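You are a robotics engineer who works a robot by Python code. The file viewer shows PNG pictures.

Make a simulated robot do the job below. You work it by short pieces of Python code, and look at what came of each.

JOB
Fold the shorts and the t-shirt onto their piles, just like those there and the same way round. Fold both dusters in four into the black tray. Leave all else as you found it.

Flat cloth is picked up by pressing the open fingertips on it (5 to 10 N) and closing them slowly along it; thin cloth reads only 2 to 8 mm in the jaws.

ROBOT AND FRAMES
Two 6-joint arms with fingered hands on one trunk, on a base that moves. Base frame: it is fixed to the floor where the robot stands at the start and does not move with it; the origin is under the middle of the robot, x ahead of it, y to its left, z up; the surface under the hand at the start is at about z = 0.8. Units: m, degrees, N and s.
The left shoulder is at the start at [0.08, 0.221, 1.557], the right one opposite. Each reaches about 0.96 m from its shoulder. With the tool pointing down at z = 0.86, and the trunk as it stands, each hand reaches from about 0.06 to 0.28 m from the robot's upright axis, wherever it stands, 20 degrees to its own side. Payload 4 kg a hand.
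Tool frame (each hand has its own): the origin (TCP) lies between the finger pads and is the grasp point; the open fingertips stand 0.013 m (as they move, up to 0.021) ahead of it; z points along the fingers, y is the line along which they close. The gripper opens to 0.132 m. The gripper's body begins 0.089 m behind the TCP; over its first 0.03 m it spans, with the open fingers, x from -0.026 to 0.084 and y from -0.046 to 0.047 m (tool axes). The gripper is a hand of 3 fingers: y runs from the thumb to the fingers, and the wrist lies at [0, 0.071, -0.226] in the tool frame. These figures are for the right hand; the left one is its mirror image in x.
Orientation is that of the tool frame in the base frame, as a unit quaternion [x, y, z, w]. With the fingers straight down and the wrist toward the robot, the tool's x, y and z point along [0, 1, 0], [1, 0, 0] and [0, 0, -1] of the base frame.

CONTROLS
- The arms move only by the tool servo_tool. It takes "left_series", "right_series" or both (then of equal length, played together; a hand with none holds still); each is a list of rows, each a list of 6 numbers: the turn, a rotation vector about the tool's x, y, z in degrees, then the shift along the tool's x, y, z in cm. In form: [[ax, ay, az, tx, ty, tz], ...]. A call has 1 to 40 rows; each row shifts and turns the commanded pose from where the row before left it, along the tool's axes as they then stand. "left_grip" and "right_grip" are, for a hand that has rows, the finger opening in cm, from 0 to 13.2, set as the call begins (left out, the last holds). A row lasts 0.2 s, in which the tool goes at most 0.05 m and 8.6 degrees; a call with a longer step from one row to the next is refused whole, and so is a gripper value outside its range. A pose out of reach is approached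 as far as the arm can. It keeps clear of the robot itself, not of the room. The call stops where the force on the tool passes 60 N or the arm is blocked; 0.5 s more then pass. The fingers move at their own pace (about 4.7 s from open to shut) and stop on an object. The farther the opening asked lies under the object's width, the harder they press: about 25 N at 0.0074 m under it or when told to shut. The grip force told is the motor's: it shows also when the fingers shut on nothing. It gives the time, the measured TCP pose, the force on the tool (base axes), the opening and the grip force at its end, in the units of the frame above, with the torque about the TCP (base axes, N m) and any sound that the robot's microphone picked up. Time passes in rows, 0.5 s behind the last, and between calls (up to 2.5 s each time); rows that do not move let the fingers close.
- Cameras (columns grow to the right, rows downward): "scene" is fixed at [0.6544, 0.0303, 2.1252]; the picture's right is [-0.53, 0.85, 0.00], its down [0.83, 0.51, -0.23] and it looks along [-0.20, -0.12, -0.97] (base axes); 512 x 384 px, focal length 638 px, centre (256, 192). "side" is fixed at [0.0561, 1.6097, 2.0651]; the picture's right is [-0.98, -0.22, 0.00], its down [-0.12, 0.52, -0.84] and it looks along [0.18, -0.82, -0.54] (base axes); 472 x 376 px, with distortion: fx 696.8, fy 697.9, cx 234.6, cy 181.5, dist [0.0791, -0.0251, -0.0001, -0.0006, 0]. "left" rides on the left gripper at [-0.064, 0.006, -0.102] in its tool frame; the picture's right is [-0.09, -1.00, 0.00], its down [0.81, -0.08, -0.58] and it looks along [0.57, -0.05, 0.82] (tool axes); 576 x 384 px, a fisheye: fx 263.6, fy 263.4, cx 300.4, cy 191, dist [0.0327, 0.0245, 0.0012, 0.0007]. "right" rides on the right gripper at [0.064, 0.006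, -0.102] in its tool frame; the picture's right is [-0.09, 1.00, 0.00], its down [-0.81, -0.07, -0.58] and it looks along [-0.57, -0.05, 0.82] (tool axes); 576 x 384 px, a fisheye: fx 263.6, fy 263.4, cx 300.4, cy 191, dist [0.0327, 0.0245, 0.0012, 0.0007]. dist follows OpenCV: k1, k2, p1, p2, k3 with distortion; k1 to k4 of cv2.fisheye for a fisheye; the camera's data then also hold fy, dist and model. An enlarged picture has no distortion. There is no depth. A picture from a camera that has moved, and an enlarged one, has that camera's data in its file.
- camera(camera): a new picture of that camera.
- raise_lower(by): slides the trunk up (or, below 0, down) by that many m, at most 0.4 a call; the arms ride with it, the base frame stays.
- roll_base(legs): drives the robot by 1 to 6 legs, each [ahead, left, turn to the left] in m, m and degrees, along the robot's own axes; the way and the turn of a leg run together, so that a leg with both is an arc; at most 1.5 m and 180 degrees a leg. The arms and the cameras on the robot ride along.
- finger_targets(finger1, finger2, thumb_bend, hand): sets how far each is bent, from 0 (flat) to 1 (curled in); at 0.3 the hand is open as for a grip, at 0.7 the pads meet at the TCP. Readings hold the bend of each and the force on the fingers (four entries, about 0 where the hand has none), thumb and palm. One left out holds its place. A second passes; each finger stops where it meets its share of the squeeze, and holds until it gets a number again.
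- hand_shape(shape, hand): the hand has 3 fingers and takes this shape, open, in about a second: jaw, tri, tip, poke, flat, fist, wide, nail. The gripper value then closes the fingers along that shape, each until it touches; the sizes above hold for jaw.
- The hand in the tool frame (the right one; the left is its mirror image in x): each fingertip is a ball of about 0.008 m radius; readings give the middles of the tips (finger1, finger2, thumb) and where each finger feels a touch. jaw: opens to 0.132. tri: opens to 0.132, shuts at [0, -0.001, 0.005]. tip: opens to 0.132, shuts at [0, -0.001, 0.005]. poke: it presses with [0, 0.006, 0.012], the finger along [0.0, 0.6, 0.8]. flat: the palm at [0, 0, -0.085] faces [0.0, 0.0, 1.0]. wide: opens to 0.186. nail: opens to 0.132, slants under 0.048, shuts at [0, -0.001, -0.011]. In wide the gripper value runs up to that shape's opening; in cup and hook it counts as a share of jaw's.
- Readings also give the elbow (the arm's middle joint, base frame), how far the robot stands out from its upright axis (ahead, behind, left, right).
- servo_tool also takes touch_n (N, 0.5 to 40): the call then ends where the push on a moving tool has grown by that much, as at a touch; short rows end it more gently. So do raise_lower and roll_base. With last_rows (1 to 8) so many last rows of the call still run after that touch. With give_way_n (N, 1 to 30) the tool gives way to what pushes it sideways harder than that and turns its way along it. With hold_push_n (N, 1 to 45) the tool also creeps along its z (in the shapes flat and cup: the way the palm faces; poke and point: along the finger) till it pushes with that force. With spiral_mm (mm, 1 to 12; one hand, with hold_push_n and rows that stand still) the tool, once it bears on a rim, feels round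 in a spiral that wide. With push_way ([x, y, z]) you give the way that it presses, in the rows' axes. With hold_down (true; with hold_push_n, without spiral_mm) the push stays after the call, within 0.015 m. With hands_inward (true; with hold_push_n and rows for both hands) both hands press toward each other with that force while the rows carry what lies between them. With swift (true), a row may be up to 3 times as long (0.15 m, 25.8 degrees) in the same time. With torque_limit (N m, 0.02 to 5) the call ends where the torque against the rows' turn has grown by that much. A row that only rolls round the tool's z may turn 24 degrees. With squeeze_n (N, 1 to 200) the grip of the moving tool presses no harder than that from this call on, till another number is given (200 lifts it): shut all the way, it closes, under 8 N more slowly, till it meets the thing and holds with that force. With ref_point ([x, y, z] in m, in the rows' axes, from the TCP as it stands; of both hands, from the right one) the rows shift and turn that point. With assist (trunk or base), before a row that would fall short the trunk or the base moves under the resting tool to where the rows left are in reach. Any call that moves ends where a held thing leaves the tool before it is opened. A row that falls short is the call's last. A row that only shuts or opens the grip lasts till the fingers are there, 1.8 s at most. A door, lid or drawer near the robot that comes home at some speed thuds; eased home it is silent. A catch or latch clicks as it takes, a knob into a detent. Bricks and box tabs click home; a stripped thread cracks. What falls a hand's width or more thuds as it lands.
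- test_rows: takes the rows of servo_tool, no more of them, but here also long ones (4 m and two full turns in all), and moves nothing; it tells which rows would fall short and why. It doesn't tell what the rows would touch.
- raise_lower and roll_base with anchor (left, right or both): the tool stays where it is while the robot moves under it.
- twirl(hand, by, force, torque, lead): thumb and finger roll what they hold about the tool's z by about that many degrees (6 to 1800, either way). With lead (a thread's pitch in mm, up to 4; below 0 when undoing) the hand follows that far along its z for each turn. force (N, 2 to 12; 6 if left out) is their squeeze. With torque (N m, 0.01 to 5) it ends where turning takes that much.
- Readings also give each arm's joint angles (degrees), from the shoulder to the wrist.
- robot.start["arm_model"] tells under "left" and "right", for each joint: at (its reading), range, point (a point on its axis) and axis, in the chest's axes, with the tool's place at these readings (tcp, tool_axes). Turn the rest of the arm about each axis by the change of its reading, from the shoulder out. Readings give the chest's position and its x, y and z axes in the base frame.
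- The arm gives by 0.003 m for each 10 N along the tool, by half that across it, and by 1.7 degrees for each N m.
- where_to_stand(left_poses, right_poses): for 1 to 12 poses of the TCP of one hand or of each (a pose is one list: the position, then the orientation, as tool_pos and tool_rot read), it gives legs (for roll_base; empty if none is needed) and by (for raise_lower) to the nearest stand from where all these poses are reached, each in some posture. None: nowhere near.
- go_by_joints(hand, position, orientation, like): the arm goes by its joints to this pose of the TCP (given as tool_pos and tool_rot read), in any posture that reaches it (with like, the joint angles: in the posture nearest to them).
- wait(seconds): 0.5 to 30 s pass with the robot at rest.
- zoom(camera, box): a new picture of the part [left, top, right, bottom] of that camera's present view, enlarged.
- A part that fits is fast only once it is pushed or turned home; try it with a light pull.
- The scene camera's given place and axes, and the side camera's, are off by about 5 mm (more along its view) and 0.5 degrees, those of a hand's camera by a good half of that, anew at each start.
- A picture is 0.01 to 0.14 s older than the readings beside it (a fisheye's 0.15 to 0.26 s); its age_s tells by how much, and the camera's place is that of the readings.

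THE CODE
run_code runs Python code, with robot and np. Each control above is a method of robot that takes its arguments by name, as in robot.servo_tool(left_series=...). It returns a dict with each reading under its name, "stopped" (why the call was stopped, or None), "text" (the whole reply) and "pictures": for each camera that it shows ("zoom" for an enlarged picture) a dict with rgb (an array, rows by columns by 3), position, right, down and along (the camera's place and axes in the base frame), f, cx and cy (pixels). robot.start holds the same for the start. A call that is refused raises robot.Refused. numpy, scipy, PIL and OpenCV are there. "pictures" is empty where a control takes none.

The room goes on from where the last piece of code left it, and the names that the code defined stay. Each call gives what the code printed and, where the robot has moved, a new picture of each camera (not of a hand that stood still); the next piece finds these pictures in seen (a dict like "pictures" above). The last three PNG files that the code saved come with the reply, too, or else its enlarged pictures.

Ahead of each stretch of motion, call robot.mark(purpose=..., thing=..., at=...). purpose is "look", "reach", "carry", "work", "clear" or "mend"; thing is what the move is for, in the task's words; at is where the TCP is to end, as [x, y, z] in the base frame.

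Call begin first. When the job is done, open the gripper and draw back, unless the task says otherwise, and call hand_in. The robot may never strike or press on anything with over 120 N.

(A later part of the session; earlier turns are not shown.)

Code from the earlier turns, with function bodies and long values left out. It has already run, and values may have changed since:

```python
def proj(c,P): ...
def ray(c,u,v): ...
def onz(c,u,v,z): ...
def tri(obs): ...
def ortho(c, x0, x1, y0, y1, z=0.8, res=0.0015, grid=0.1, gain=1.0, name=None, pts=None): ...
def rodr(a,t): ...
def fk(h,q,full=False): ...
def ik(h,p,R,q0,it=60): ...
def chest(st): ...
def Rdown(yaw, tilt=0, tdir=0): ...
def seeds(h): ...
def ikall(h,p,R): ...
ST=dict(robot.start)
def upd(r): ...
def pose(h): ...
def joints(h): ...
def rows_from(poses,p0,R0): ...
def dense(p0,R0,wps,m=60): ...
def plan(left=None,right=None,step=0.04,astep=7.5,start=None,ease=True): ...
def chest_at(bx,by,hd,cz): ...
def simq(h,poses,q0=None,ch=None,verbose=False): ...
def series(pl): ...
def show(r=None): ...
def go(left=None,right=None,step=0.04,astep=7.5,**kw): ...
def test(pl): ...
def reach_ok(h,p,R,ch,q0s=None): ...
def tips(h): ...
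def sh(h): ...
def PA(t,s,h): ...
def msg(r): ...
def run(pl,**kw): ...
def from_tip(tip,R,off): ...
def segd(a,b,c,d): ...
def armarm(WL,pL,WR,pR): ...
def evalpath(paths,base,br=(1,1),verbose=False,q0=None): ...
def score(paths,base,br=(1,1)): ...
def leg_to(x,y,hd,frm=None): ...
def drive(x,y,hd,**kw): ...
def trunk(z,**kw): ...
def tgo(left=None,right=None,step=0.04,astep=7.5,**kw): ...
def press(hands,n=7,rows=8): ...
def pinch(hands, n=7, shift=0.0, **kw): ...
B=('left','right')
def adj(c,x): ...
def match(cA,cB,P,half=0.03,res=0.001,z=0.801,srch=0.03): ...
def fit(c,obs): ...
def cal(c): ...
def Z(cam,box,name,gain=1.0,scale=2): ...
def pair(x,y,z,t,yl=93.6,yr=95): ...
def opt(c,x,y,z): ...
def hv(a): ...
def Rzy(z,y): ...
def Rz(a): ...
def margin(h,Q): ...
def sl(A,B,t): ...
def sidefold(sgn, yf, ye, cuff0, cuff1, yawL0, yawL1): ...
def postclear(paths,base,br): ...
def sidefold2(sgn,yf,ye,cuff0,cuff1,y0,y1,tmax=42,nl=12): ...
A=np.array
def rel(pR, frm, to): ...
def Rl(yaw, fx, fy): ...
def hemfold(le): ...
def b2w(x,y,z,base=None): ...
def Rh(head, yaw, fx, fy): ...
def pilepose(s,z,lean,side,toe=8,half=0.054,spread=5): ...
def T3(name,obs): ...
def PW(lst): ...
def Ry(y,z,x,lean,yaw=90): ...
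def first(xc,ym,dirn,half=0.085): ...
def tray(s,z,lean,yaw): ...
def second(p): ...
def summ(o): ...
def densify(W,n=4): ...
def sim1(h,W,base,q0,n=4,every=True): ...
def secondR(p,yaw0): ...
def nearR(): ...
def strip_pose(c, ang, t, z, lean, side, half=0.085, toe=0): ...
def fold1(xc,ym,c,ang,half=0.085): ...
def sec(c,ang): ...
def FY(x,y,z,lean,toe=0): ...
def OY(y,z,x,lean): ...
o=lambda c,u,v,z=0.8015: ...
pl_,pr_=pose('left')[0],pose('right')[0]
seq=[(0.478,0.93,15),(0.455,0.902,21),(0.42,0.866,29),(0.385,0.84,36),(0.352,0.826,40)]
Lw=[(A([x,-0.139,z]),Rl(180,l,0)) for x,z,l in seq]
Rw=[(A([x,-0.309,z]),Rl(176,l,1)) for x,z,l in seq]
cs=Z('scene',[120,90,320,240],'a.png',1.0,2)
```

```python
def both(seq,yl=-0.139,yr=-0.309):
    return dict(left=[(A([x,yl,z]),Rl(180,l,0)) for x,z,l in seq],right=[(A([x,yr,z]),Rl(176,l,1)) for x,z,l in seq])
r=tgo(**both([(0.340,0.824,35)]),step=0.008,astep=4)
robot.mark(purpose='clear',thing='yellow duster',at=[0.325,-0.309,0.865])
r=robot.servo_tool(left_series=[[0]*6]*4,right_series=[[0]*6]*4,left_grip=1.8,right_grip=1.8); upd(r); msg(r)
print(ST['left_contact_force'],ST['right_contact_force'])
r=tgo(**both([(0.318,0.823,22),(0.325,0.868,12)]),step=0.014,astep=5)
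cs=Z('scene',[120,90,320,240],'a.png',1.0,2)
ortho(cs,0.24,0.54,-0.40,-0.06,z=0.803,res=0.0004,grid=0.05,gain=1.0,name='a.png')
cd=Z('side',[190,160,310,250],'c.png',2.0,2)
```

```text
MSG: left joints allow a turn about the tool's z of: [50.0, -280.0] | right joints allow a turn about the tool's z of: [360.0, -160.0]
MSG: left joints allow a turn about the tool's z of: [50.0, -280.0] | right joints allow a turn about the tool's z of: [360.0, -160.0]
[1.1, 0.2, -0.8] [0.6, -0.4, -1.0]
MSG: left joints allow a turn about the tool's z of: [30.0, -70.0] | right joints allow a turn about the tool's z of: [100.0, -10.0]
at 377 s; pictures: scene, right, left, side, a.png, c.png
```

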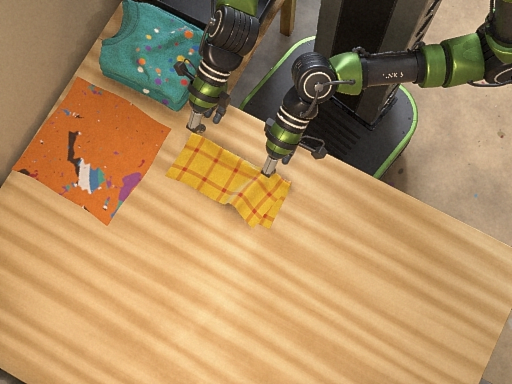

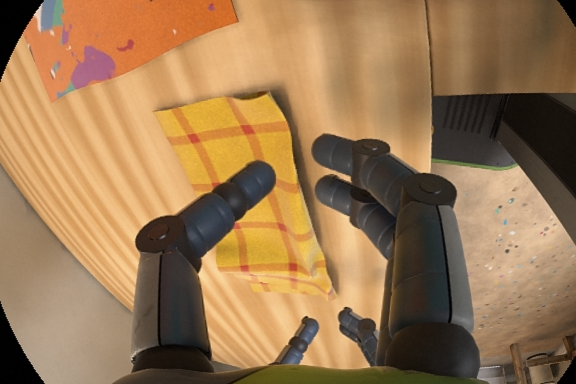

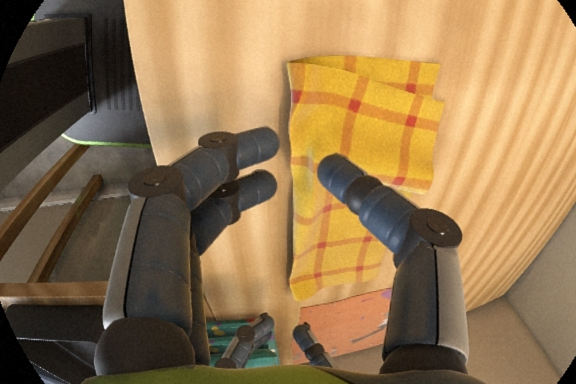

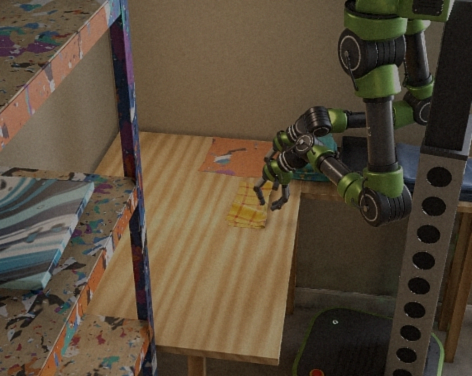

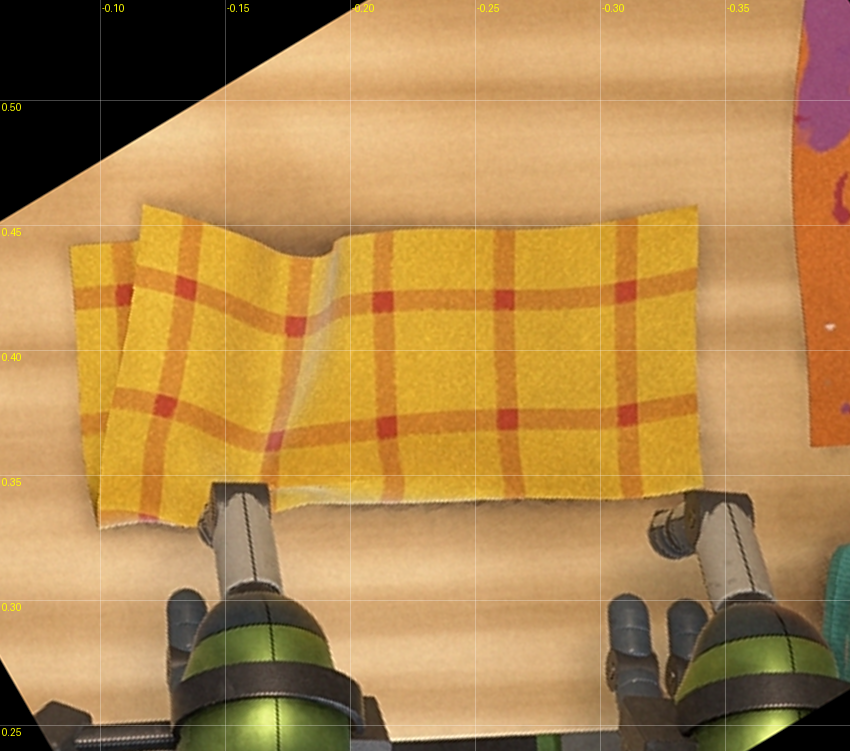

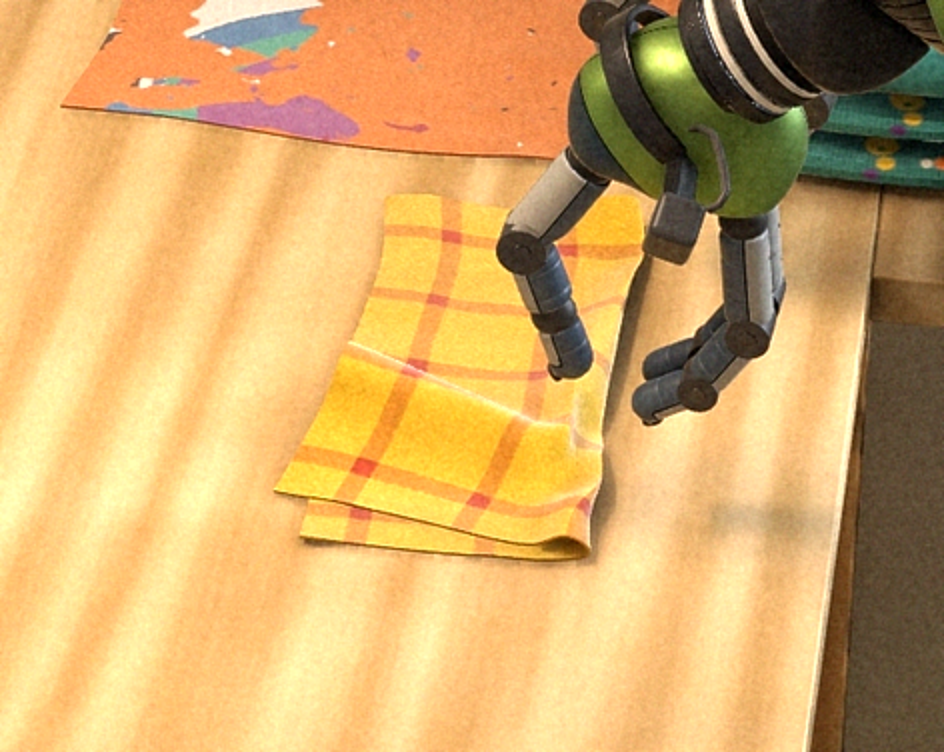

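```python
robot.mark(purpose='work',thing='yellow duster',at=[0.412,-0.122,0.821])
Lw=[(A([0.405,-0.188,0.856]),Rl(180,3,0)),(A([0.411,-0.185,0.835]),Rl(180,0,0)),(A([0.412,-0.166,0.8215]),Rl(180,0,0)),(A([0.412,-0.125,0.821]),Rl(180,0,0)),(A([0.41,-0.10,0.865]),Rl(182,3,-3))]
r=tgo(left=Lw,step=0.012,left_grip=3.0)
cs=Z('scene',[120,90,320,240],'a.png',1.0,2)
ortho(cs,0.24,0.54,-0.40,-0.06,z=0.803,res=0.0004,grid=0.05,gain=1.0,name='a.png')
cL=Z('left',[100,0,480,300],'b.png',1.1,2)
```

```text
MSG: left joints allow a turn about the tool's z of: [20.0, -90.0]
at 382 s; pictures: scene, left, side, a.png, b.png
```

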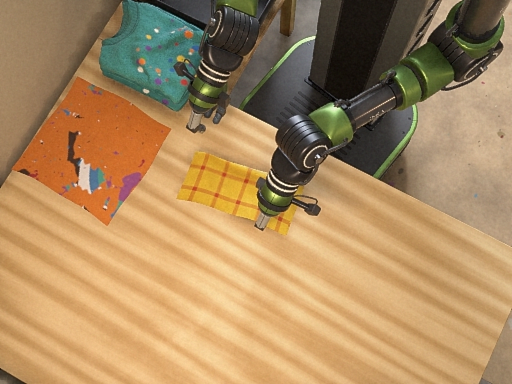

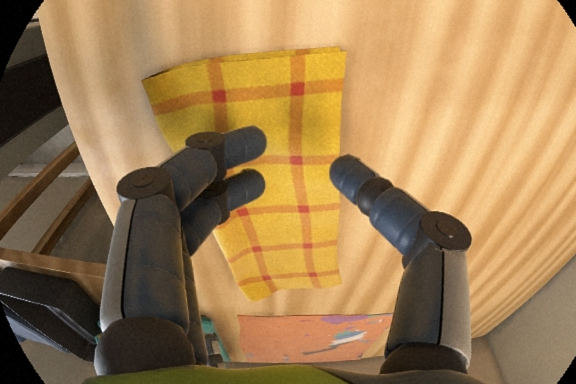

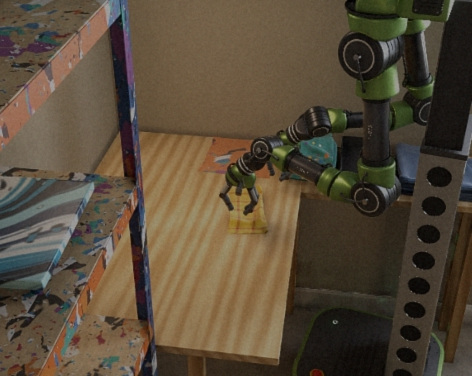

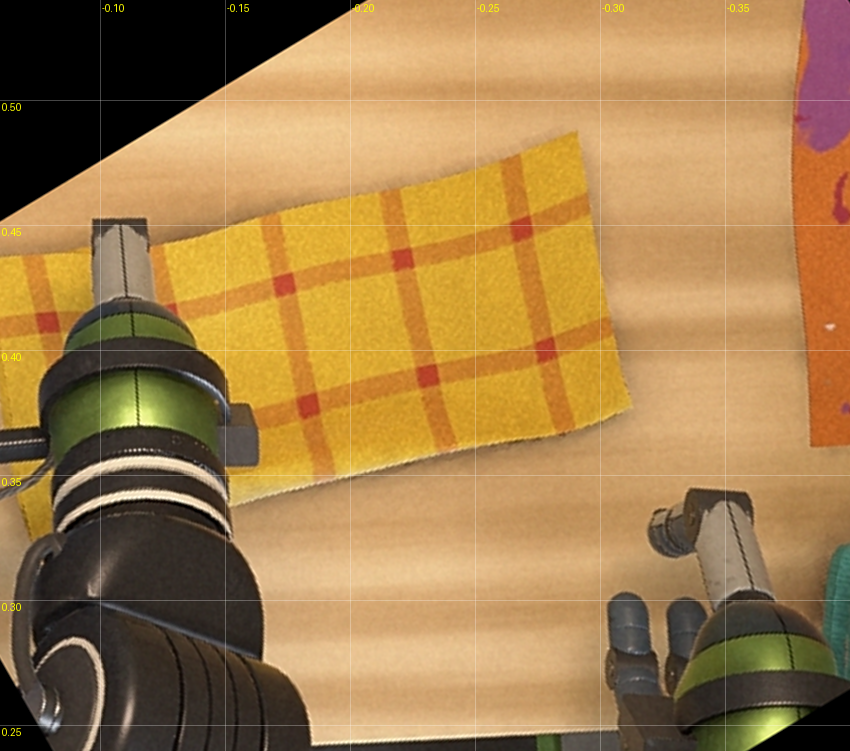

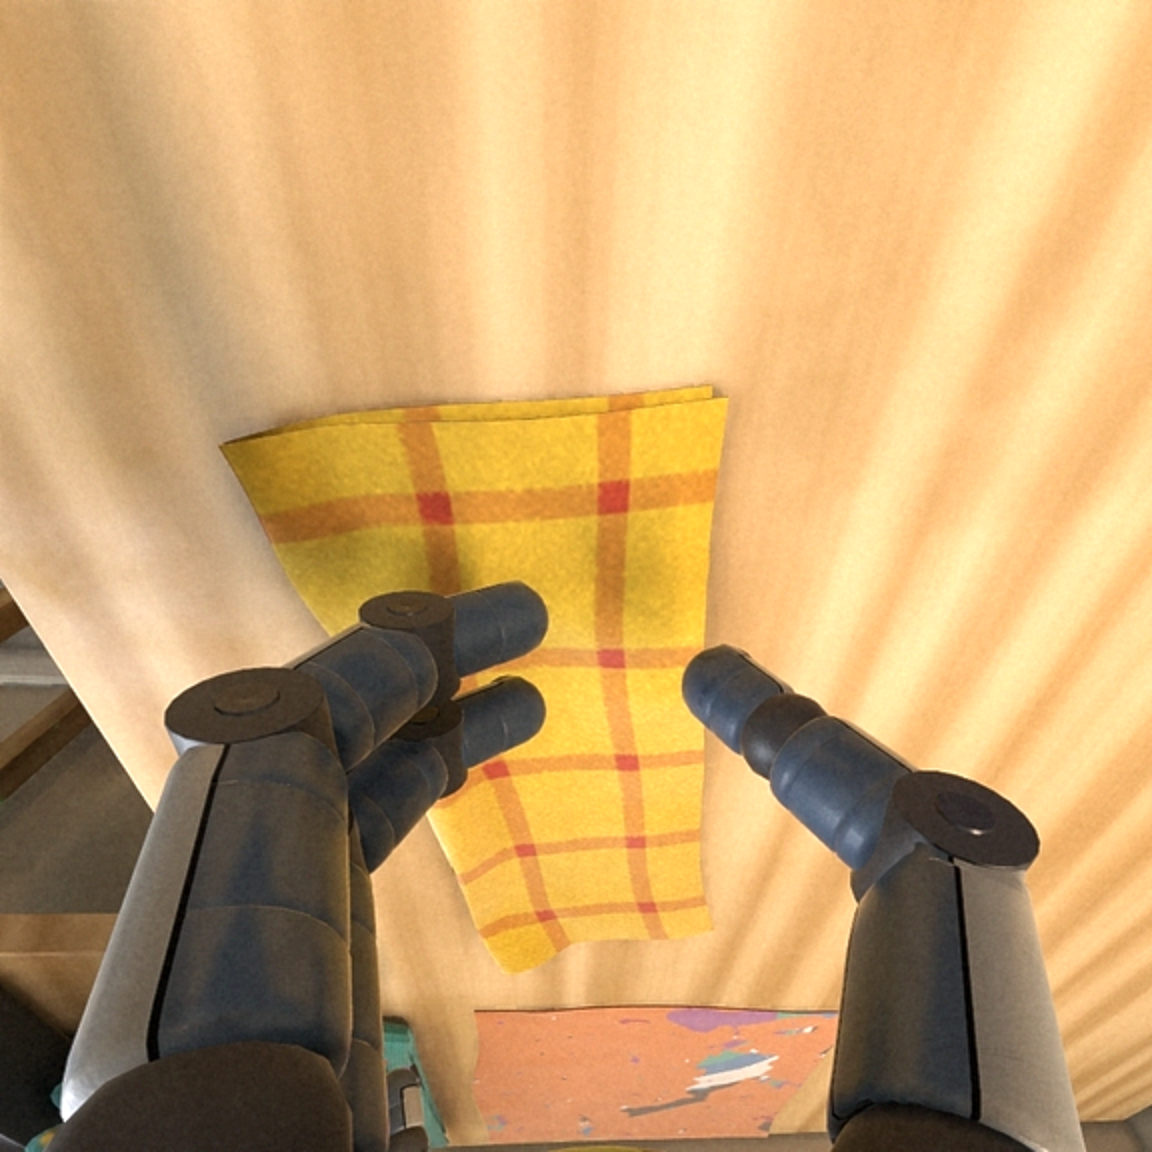

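```python
for uv,z in [((727,398),0.803),((712,386),0.802),((221,445),0.812),((712,931),0.803),((512,973),0.82)]: print(uv,o(cL,*uv,z).round(4))
SF=tuple(ST['robot x, y, heading']); SG=(0.08,-0.06,-66.0)
Lo=rel((A([0.567,-0.495,0.985]),Rh(-90,180,6,0)),SG,SF); print(Lo[0])
from scipy.spatial.transform import Rotation as Rot
buf=simq('left',[Lo],[0,20,80,30,-70,140],None,True)
print(buf)
```

```text
(727, 398) [ 0.4334 -0.0476  0.803 ]
(712, 386) [ 0.4293 -0.0456  0.802 ]
(221, 445) [ 0.3134 -0.0712  0.812 ]
(712, 931) [ 0.4865 -0.2854  0.803 ]
(512, 973) [ 0.3855 -0.3004  0.82  ]
[0.59010477 0.01939489 0.985     ]
[0.59  0.019 0.985] [ 11  12 103  25 -77 148] 0.0 elb [0.19 0.05 1.09] wr [0.51 0.07 1.2 ]
(array([[ 10.68396153,  12.26175979, 103.2082988 ,  24.93670732, -76.57981764, 147.92146516]]), array([0.00000851]), array([[[0.06868373, 0.04926579, 1.55046131],
        [0.06888398, 0.04908828, 1.44685932],
        [0.18610508, 0.05392696, 1.08869674],
        [0.30113176, 0.05936172, 1.10172595],
        [0.51069105, 0.06941089, 1.20211858],
        [0.55326863, 0.0425562 , 1.1534496 ]]]))
at 382 s; pictures: none, as the robot has not moved
```

```python
robot.mark(purpose='reach',thing='orange duster',at=[float(v) for v in Lo[0]])
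r=tgo(left=[(A([0.52,-0.02,0.98]),Rl(192,8,-3))],step=0.035)
r=robot.go_by_joints(hand='left',position=[float(v) for v in Lo[0]],orientation=[float(v) for v in Rot.from_matrix(Lo[1]).as_quat()],like=[10.7,12.3,0.0,103.2,24.9,-76.6,147.9]); upd(r); msg(r)
print(pose('left')[0],joints('left'),r['stopped'])
robot.mark(purpose='reach',thing='yellow duster',at=[0.397,-0.182,0.865])
Rw=[(A([0.36,-0.25,0.885]),Rdown(140,10,20)),(A([0.395,-0.183,0.866]),Rdown(102,7,30))]
simq('right',Rw,verbose=True)
r=tgo(right=Rw,right_grip=3.4)
cR=Z('right',[40,0,540,340],'b.png',1.0,2)
cs=Z('scene',[140,110,340,260],'a.png',1.0,2)
ortho(cs,0.26,0.54,-0.36,0.0,z=0.803,res=0.0004,grid=0.05,gain=1.0,name='a.png')
```

```text
MSG: left joints allow a turn about the tool's z of: [10.0, -70.0]
[0.5912 0.0196 0.985 ] [ 12.7  12.1 102.9  26.6 -76.8 146.5] None
[ 0.36  -0.25   0.885] [ -41  -11  112  -41  -80 -104] 0.0 elb [-0.02 -0.41  1.07] wr [ 0.27 -0.22  1.1 ]
[ 0.395 -0.183  0.866] [ -45    8   90  -38 -107  -71] 0.0 elb [ 0.08 -0.33  1.08] wr [ 0.36 -0.13  1.09]
MSG: right joints allow a turn about the tool's z of: [10.0, -100.0]
at 393 s; pictures: scene, right, left, side, b.png, a.png
```

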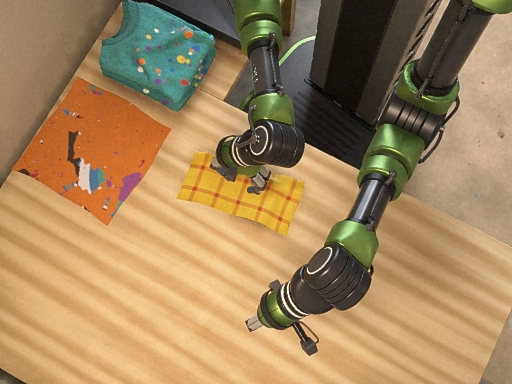

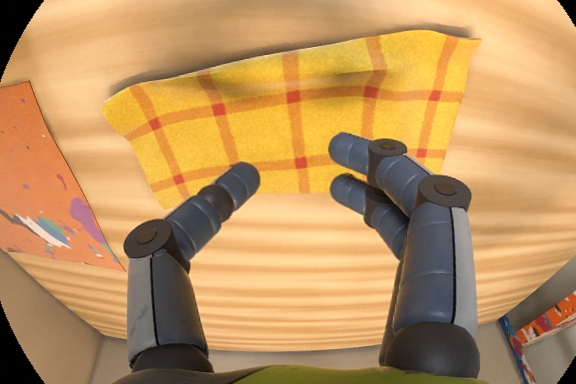

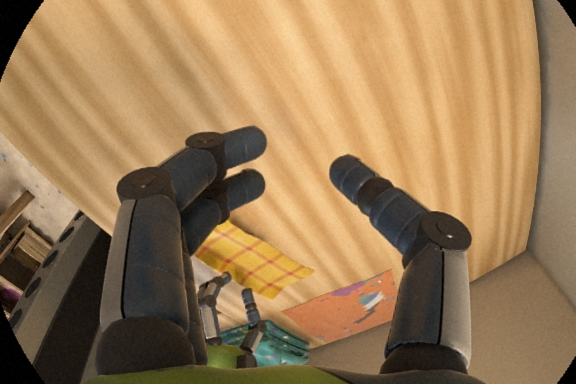

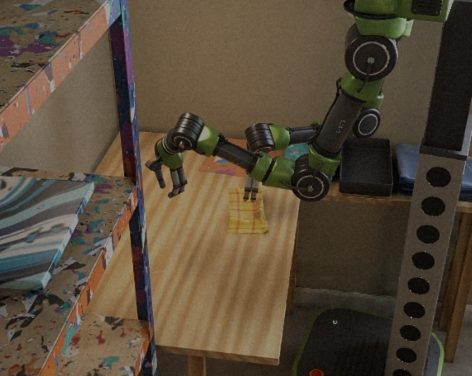

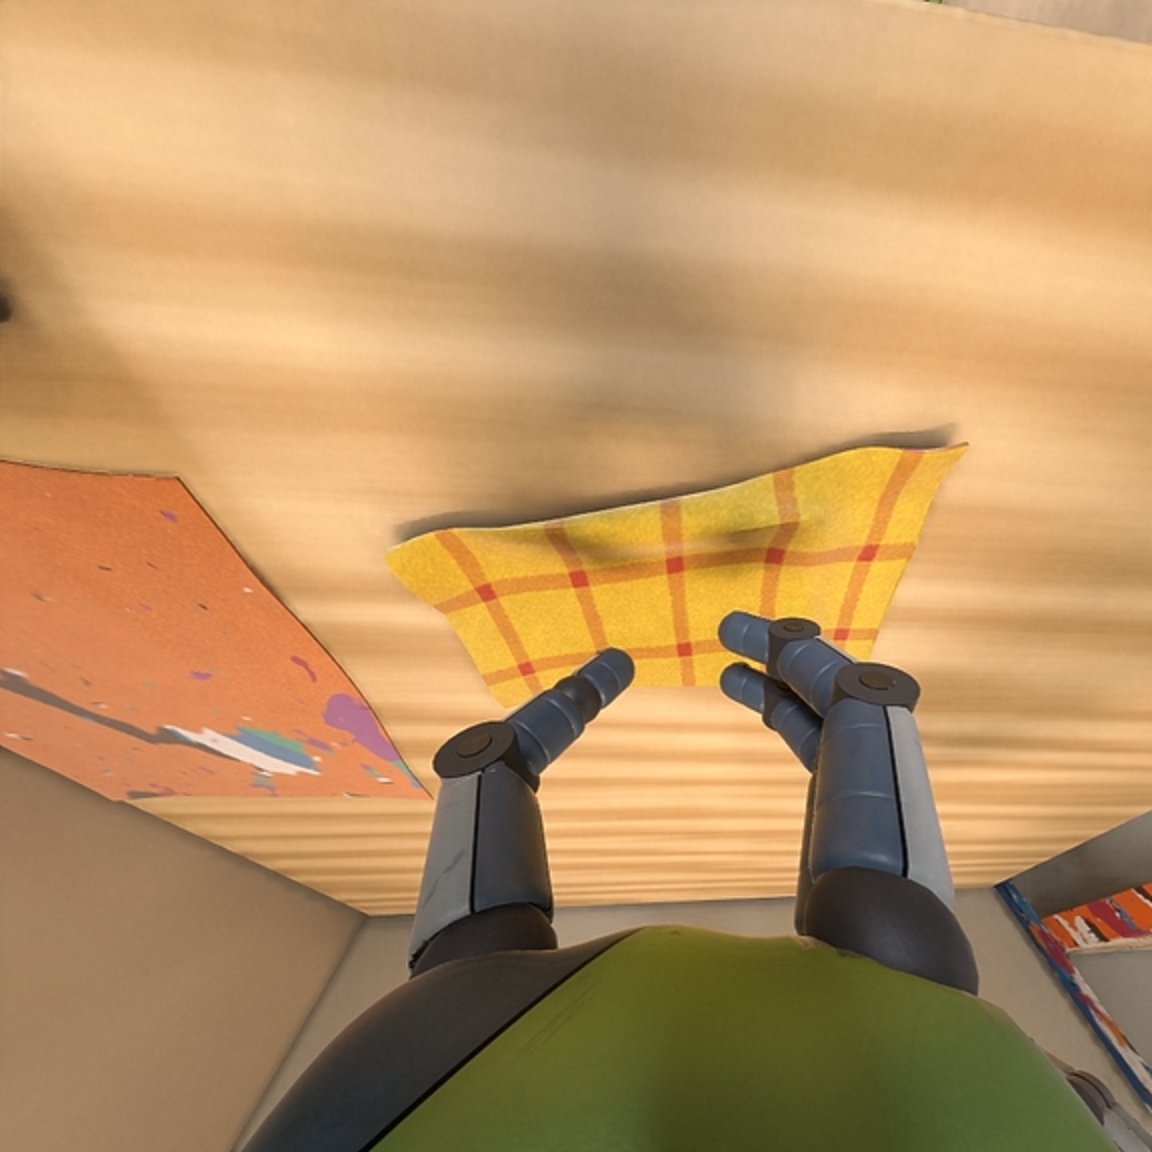

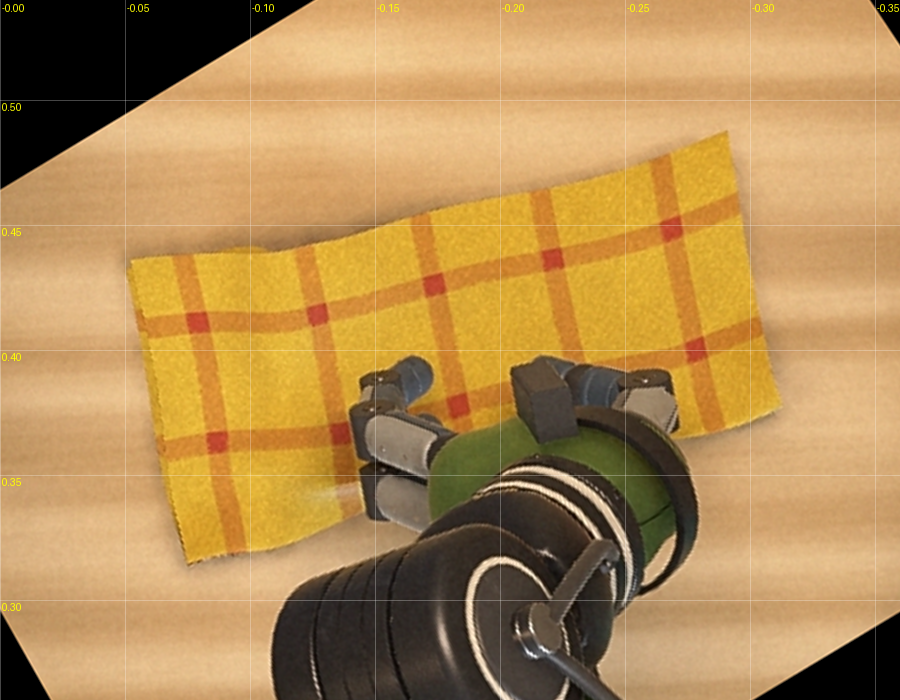

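```python
for uv in [(674,565),(684,650),(388,550),(969,443),(878,630),(497,700),(440,610),(917,545)]: print(uv,o(cR,*uv,0.805).round(4))
```

```text
(674, 565) [ 0.379  -0.1866  0.805 ]
(684, 650) [ 0.4287 -0.1755  0.805 ]
(388, 550) [ 0.3857 -0.3161  0.805 ]
(969, 443) [ 0.3176 -0.0735  0.805 ]
(878, 630) [ 0.4045 -0.0642  0.805 ]
(497, 700) [ 0.4789 -0.2923  0.805 ]
(440, 610) [ 0.4148 -0.3044  0.805 ]
(917, 545) [ 0.3571 -0.0705  0.805 ]
at 393 s; pictures: none, as the robot has not moved
```

```python
robot.mark(purpose='reach',thing='yellow duster',at=[0.398,-0.182,0.815])
r=tgo(right=[(A([0.398,-0.182,0.827]),Rdown(101,1,20))],step=0.012,right_grip=4.4)
r=press(('right',),8); print(pose('right')[0],ST['right_contact_force'],ST['right_gripper_width'],joints('right'))
r=pinch(('right',),8,shift=0.0); print(pose('right')[0],ST['right_gripper_width'],ST['right_grasp_force'])
robot.mark(purpose='work',thing='yellow duster',at=[0.395,-0.185,0.965])
p=pose('right')[0]
Rw=[(p+A([0,0,0.06]),Rdown(102,6,20)),(p+A([-0.002,-0.002,0.15]),Rdown(108,13,20))]
simq('right',Rw,verbose=True)
r=tgo(right=Rw,step=0.016)
cR=Z('right',[130,0,450,260],'b.png',1.0,2)
cd=Z('side',[200,140,300,230],'c.png',2.0,2)
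cL=Z('left',[150,190,330,340],'a.png',1.2,2)
```

```text
MSG: right joints allow a turn about the tool's z of: [20.0, -100.0]
[ 0.3984 -0.1819  0.8156] [-1.0, -0.8, 9.1] 0.0431 [ -45.8   14.3   73.   -37.  -104.4  -66.5]
[ 0.3992 -0.1816  0.8147] 0.0017 24.9
[ 0.399 -0.182  0.875] [ -45    9   90  -39 -108  -72] 0.0001 elb [ 0.09 -0.33  1.08] wr [ 0.36 -0.12  1.1 ]
[ 0.397 -0.184  0.965] [ -47    6  108  -45 -111  -83] 0.0002 elb [ 0.07 -0.34  1.08] wr [ 0.33 -0.13  1.19]
MSG: right joints allow a turn about the tool's z of: [0.0, -90.0]
at 406 s; pictures: scene, right, side, b.png, c.png, a.png
```

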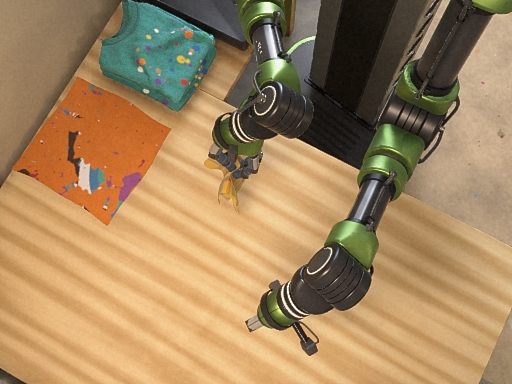

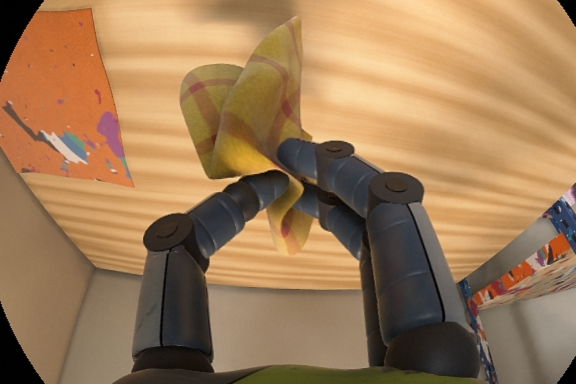

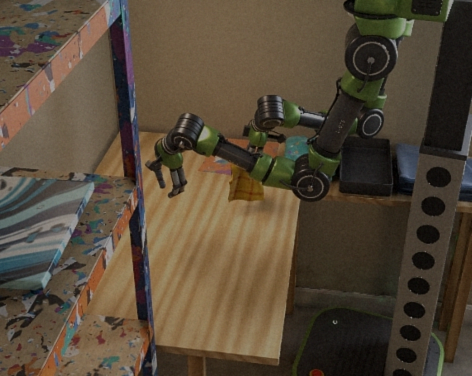

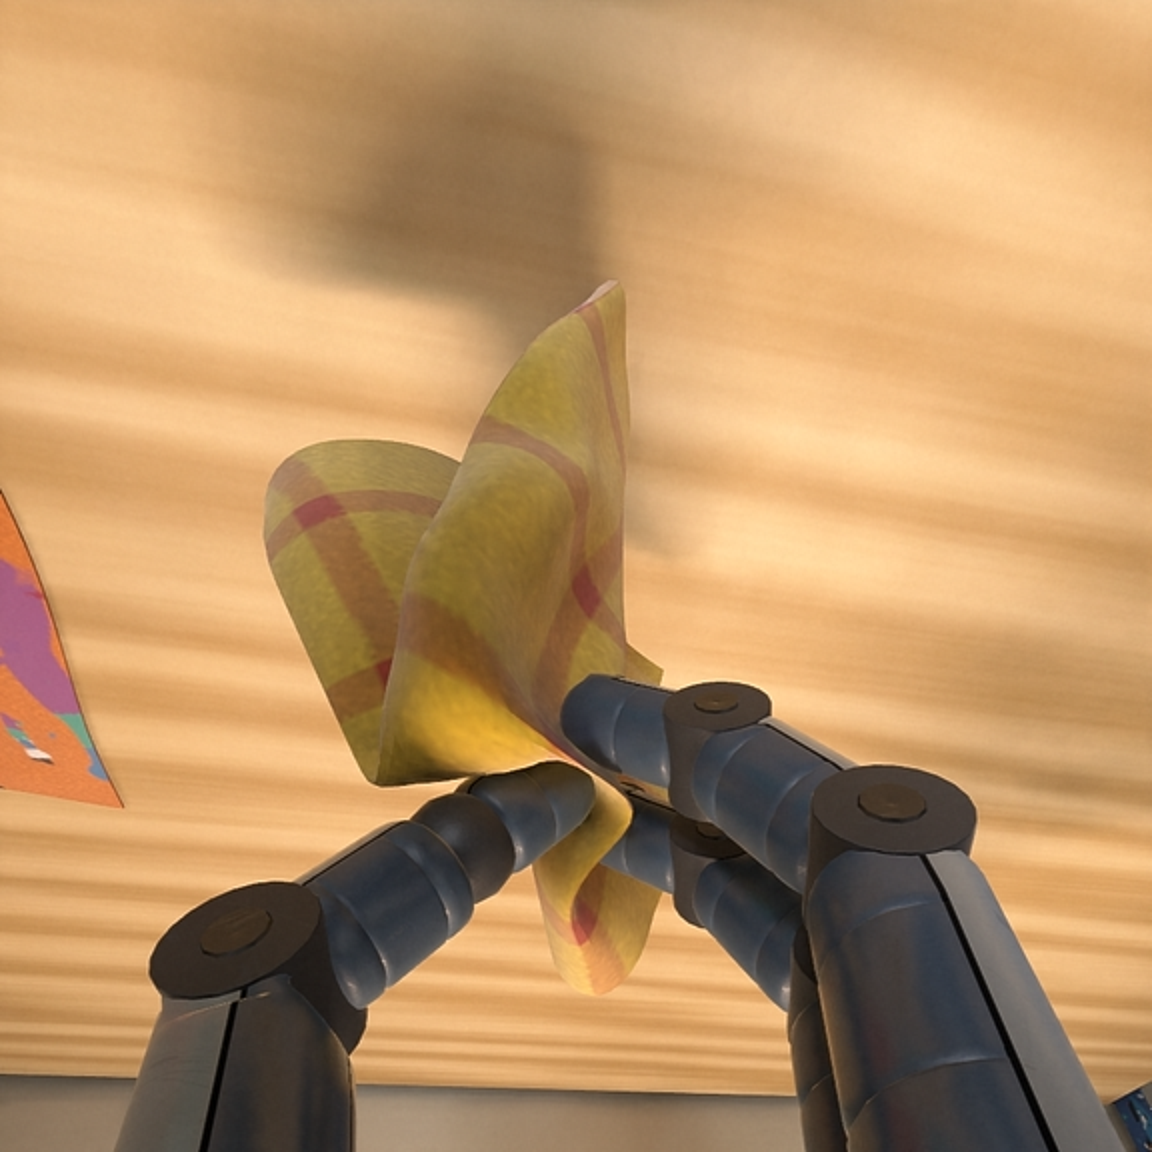

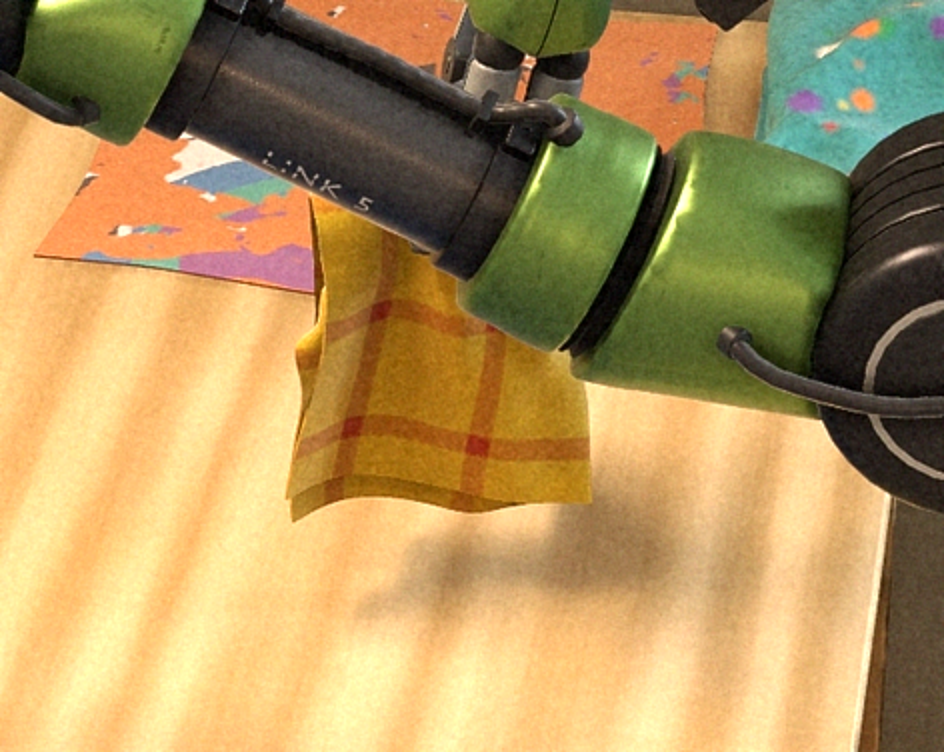

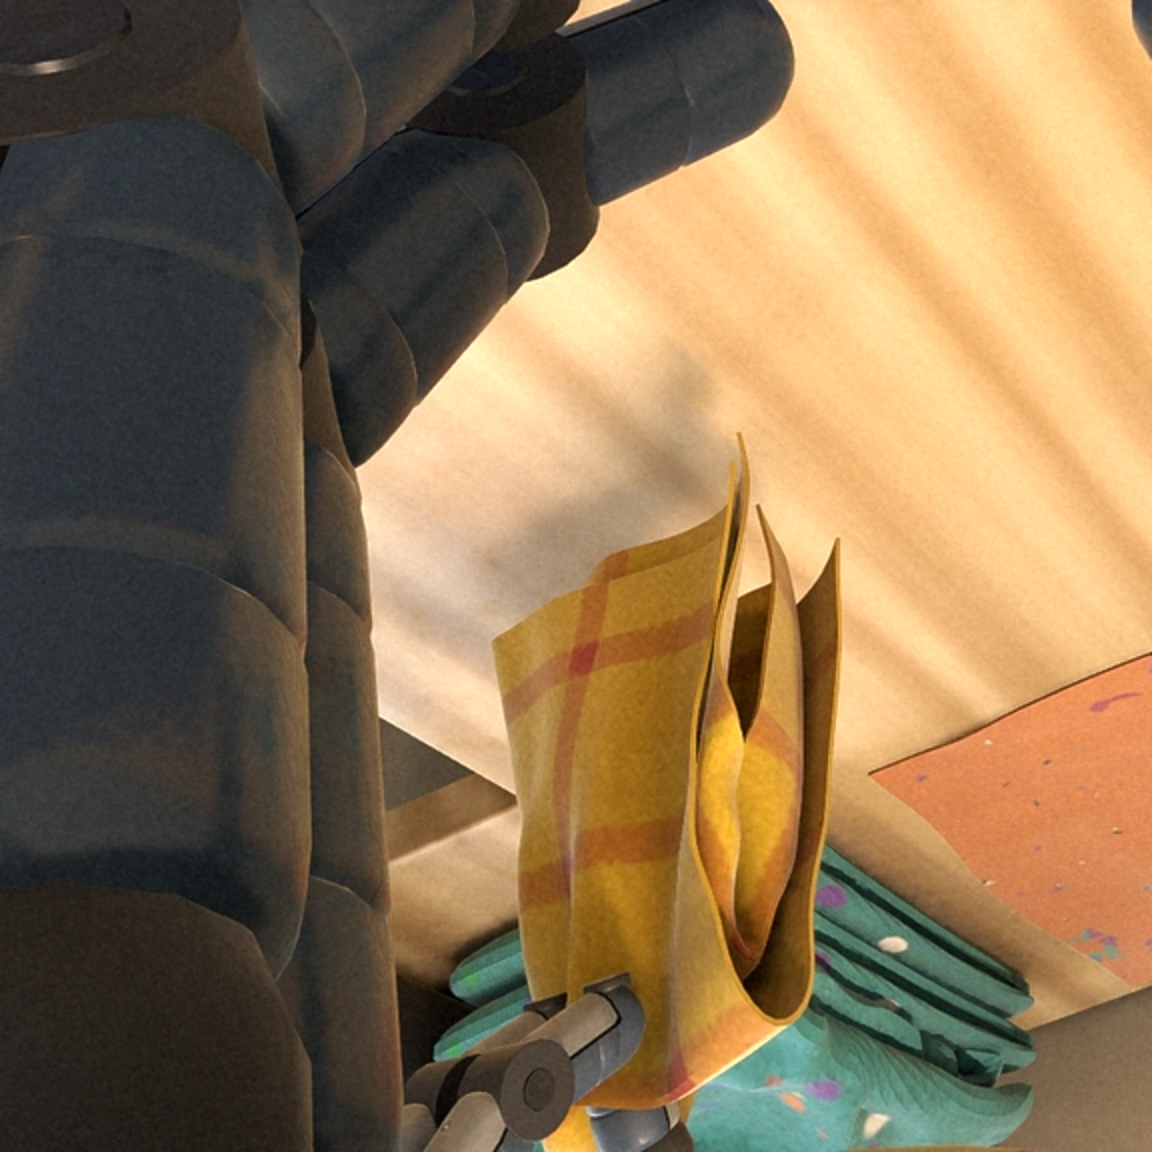

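```python
car=rel(tray(0.19,1.045,22,180),SG,SF); print(car[0])
Rw=[(A([0.39,-0.26,1.02]),Rdown(125,18,10)),car]
simq('right',Rw,verbose=True)
robot.mark(purpose='carry',thing='yellow duster',at=[0.064,-0.55,1.045])
r=tgo(right=Rw,step=0.025,astep=6)
r=drive(*SG); print(ST['robot x, y, heading'],pose('left')[0],pose('right')[0],joints('left'),joints('right'),r['stopped'],ST['right_gripper_width'])
cR=Z('right',[60,0,520,340],'b.png',1.4,2)
cd=Z('side',[300,80,472,220],'c.png',2.0,2)
```

```text
[ 0.36809519 -0.43569876  1.045     ]
[ 0.39 -0.26  1.02] [ -41   -3  126  -47  -99 -105] 0.0 elb [ 0.02 -0.38  1.07] wr [ 0.28 -0.21  1.23]
[ 0.368 -0.436  1.045] [ -14  -18  140  -33  -68 -148] 0.0 elb [-0.07 -0.4   1.08] wr [ 0.24 -0.36  1.23]
MSG: right joints allow a turn about the tool's z of: [70.0, -20.0]
[0.0759, -0.0608, -65.4] [ 0.5725 -0.4911  0.9845] [ 0.0683 -0.5492  1.0461] [ 11.7  10.5 106.4  25.5 -77.6 147.7] [ -16.6  -20.5  142.3  -35.3  -69.  -146.3] None 0.0008
at 414 s; pictures: scene, right, left, side, b.png, c.png
```

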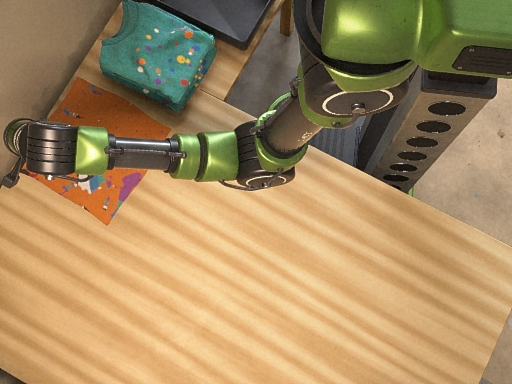

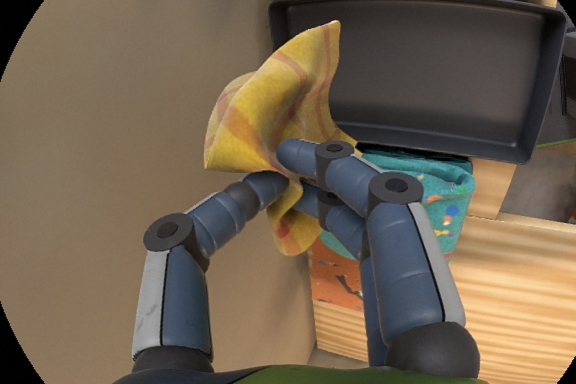

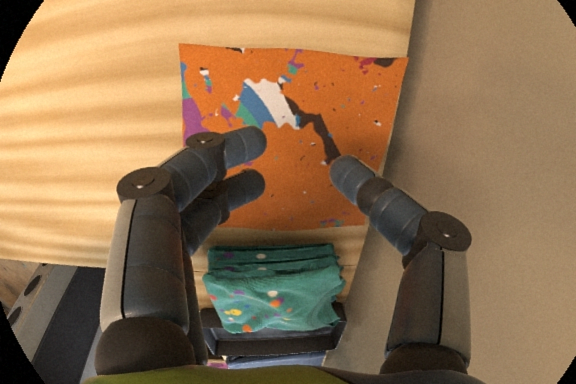

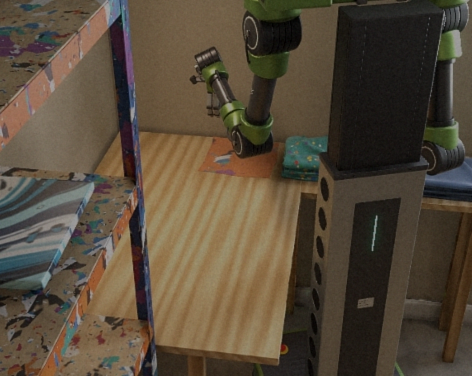

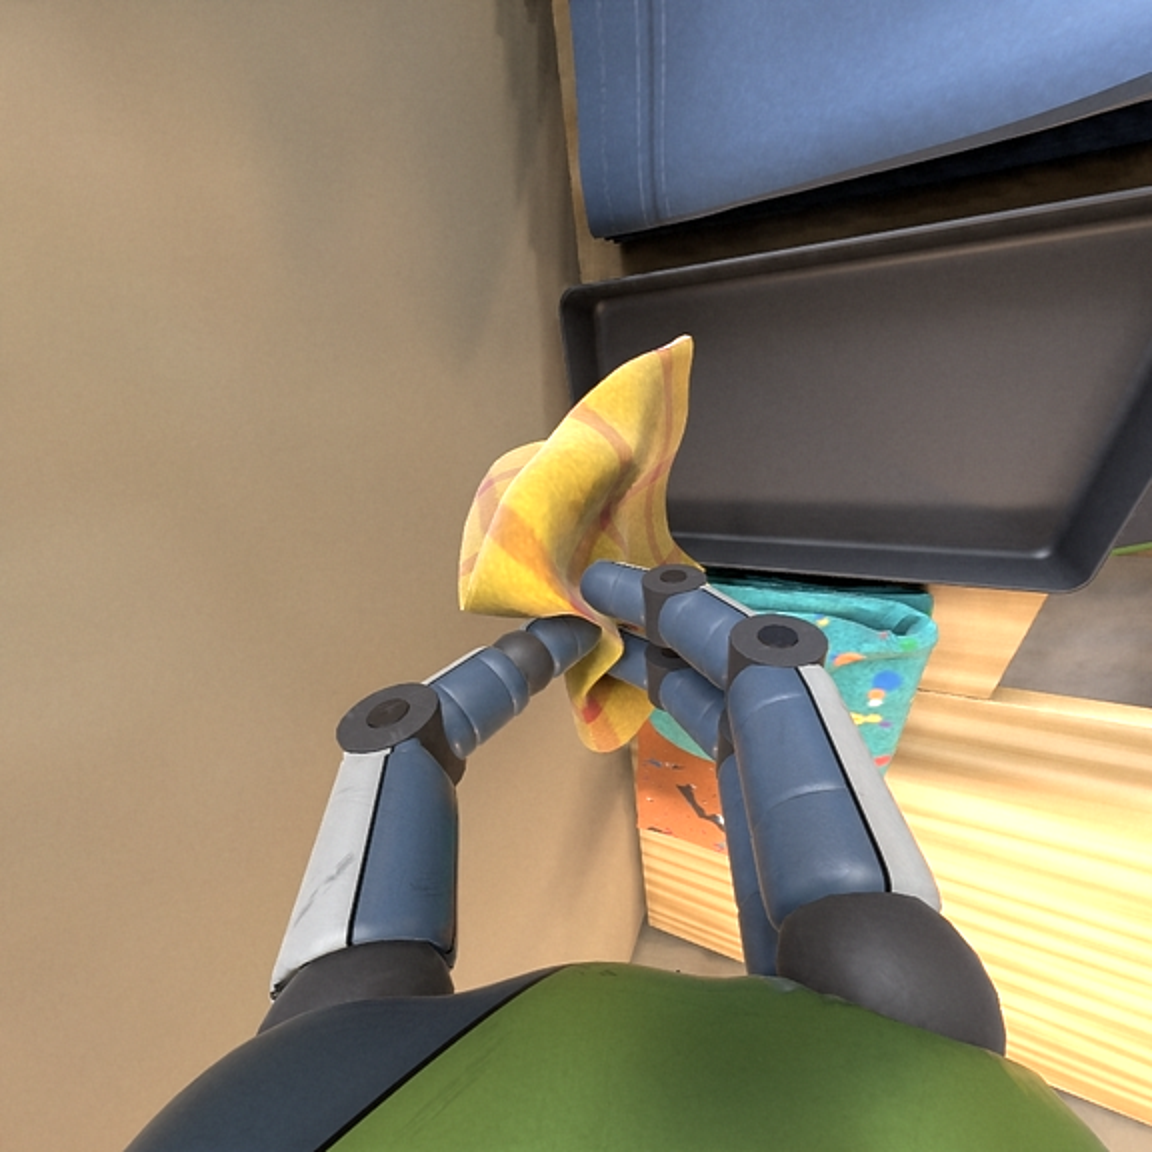

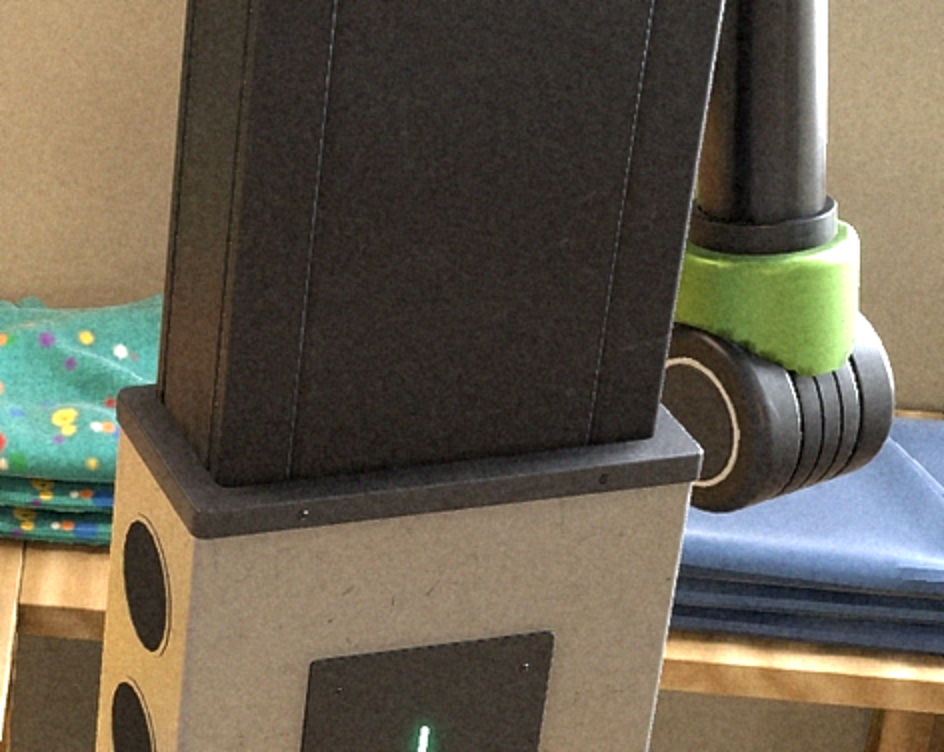

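```python
rp=robot.camera(camera='right')['pictures']['right']
ortho(rp,-0.08,0.20,-0.72,-0.30,z=0.85,res=0.0005,grid=0.05,gain=1.8,name='a.png')
ortho(rp,-0.08,0.20,-0.72,-0.30,z=0.804,res=0.0005,grid=0.05,gain=1.8,name='b.png')
cR=Z('right',[180,0,400,260],'c.png',1.3,2)
for z in (0.92,0.93): print(z,o(cR,0,0,z))
```

```text
0.92 [-0.03361057 -0.75083841  0.92      ]
0.93 [-0.03195336 -0.73979947  0.93      ]
at 414 s; pictures: a.png, b.png, c.png
```

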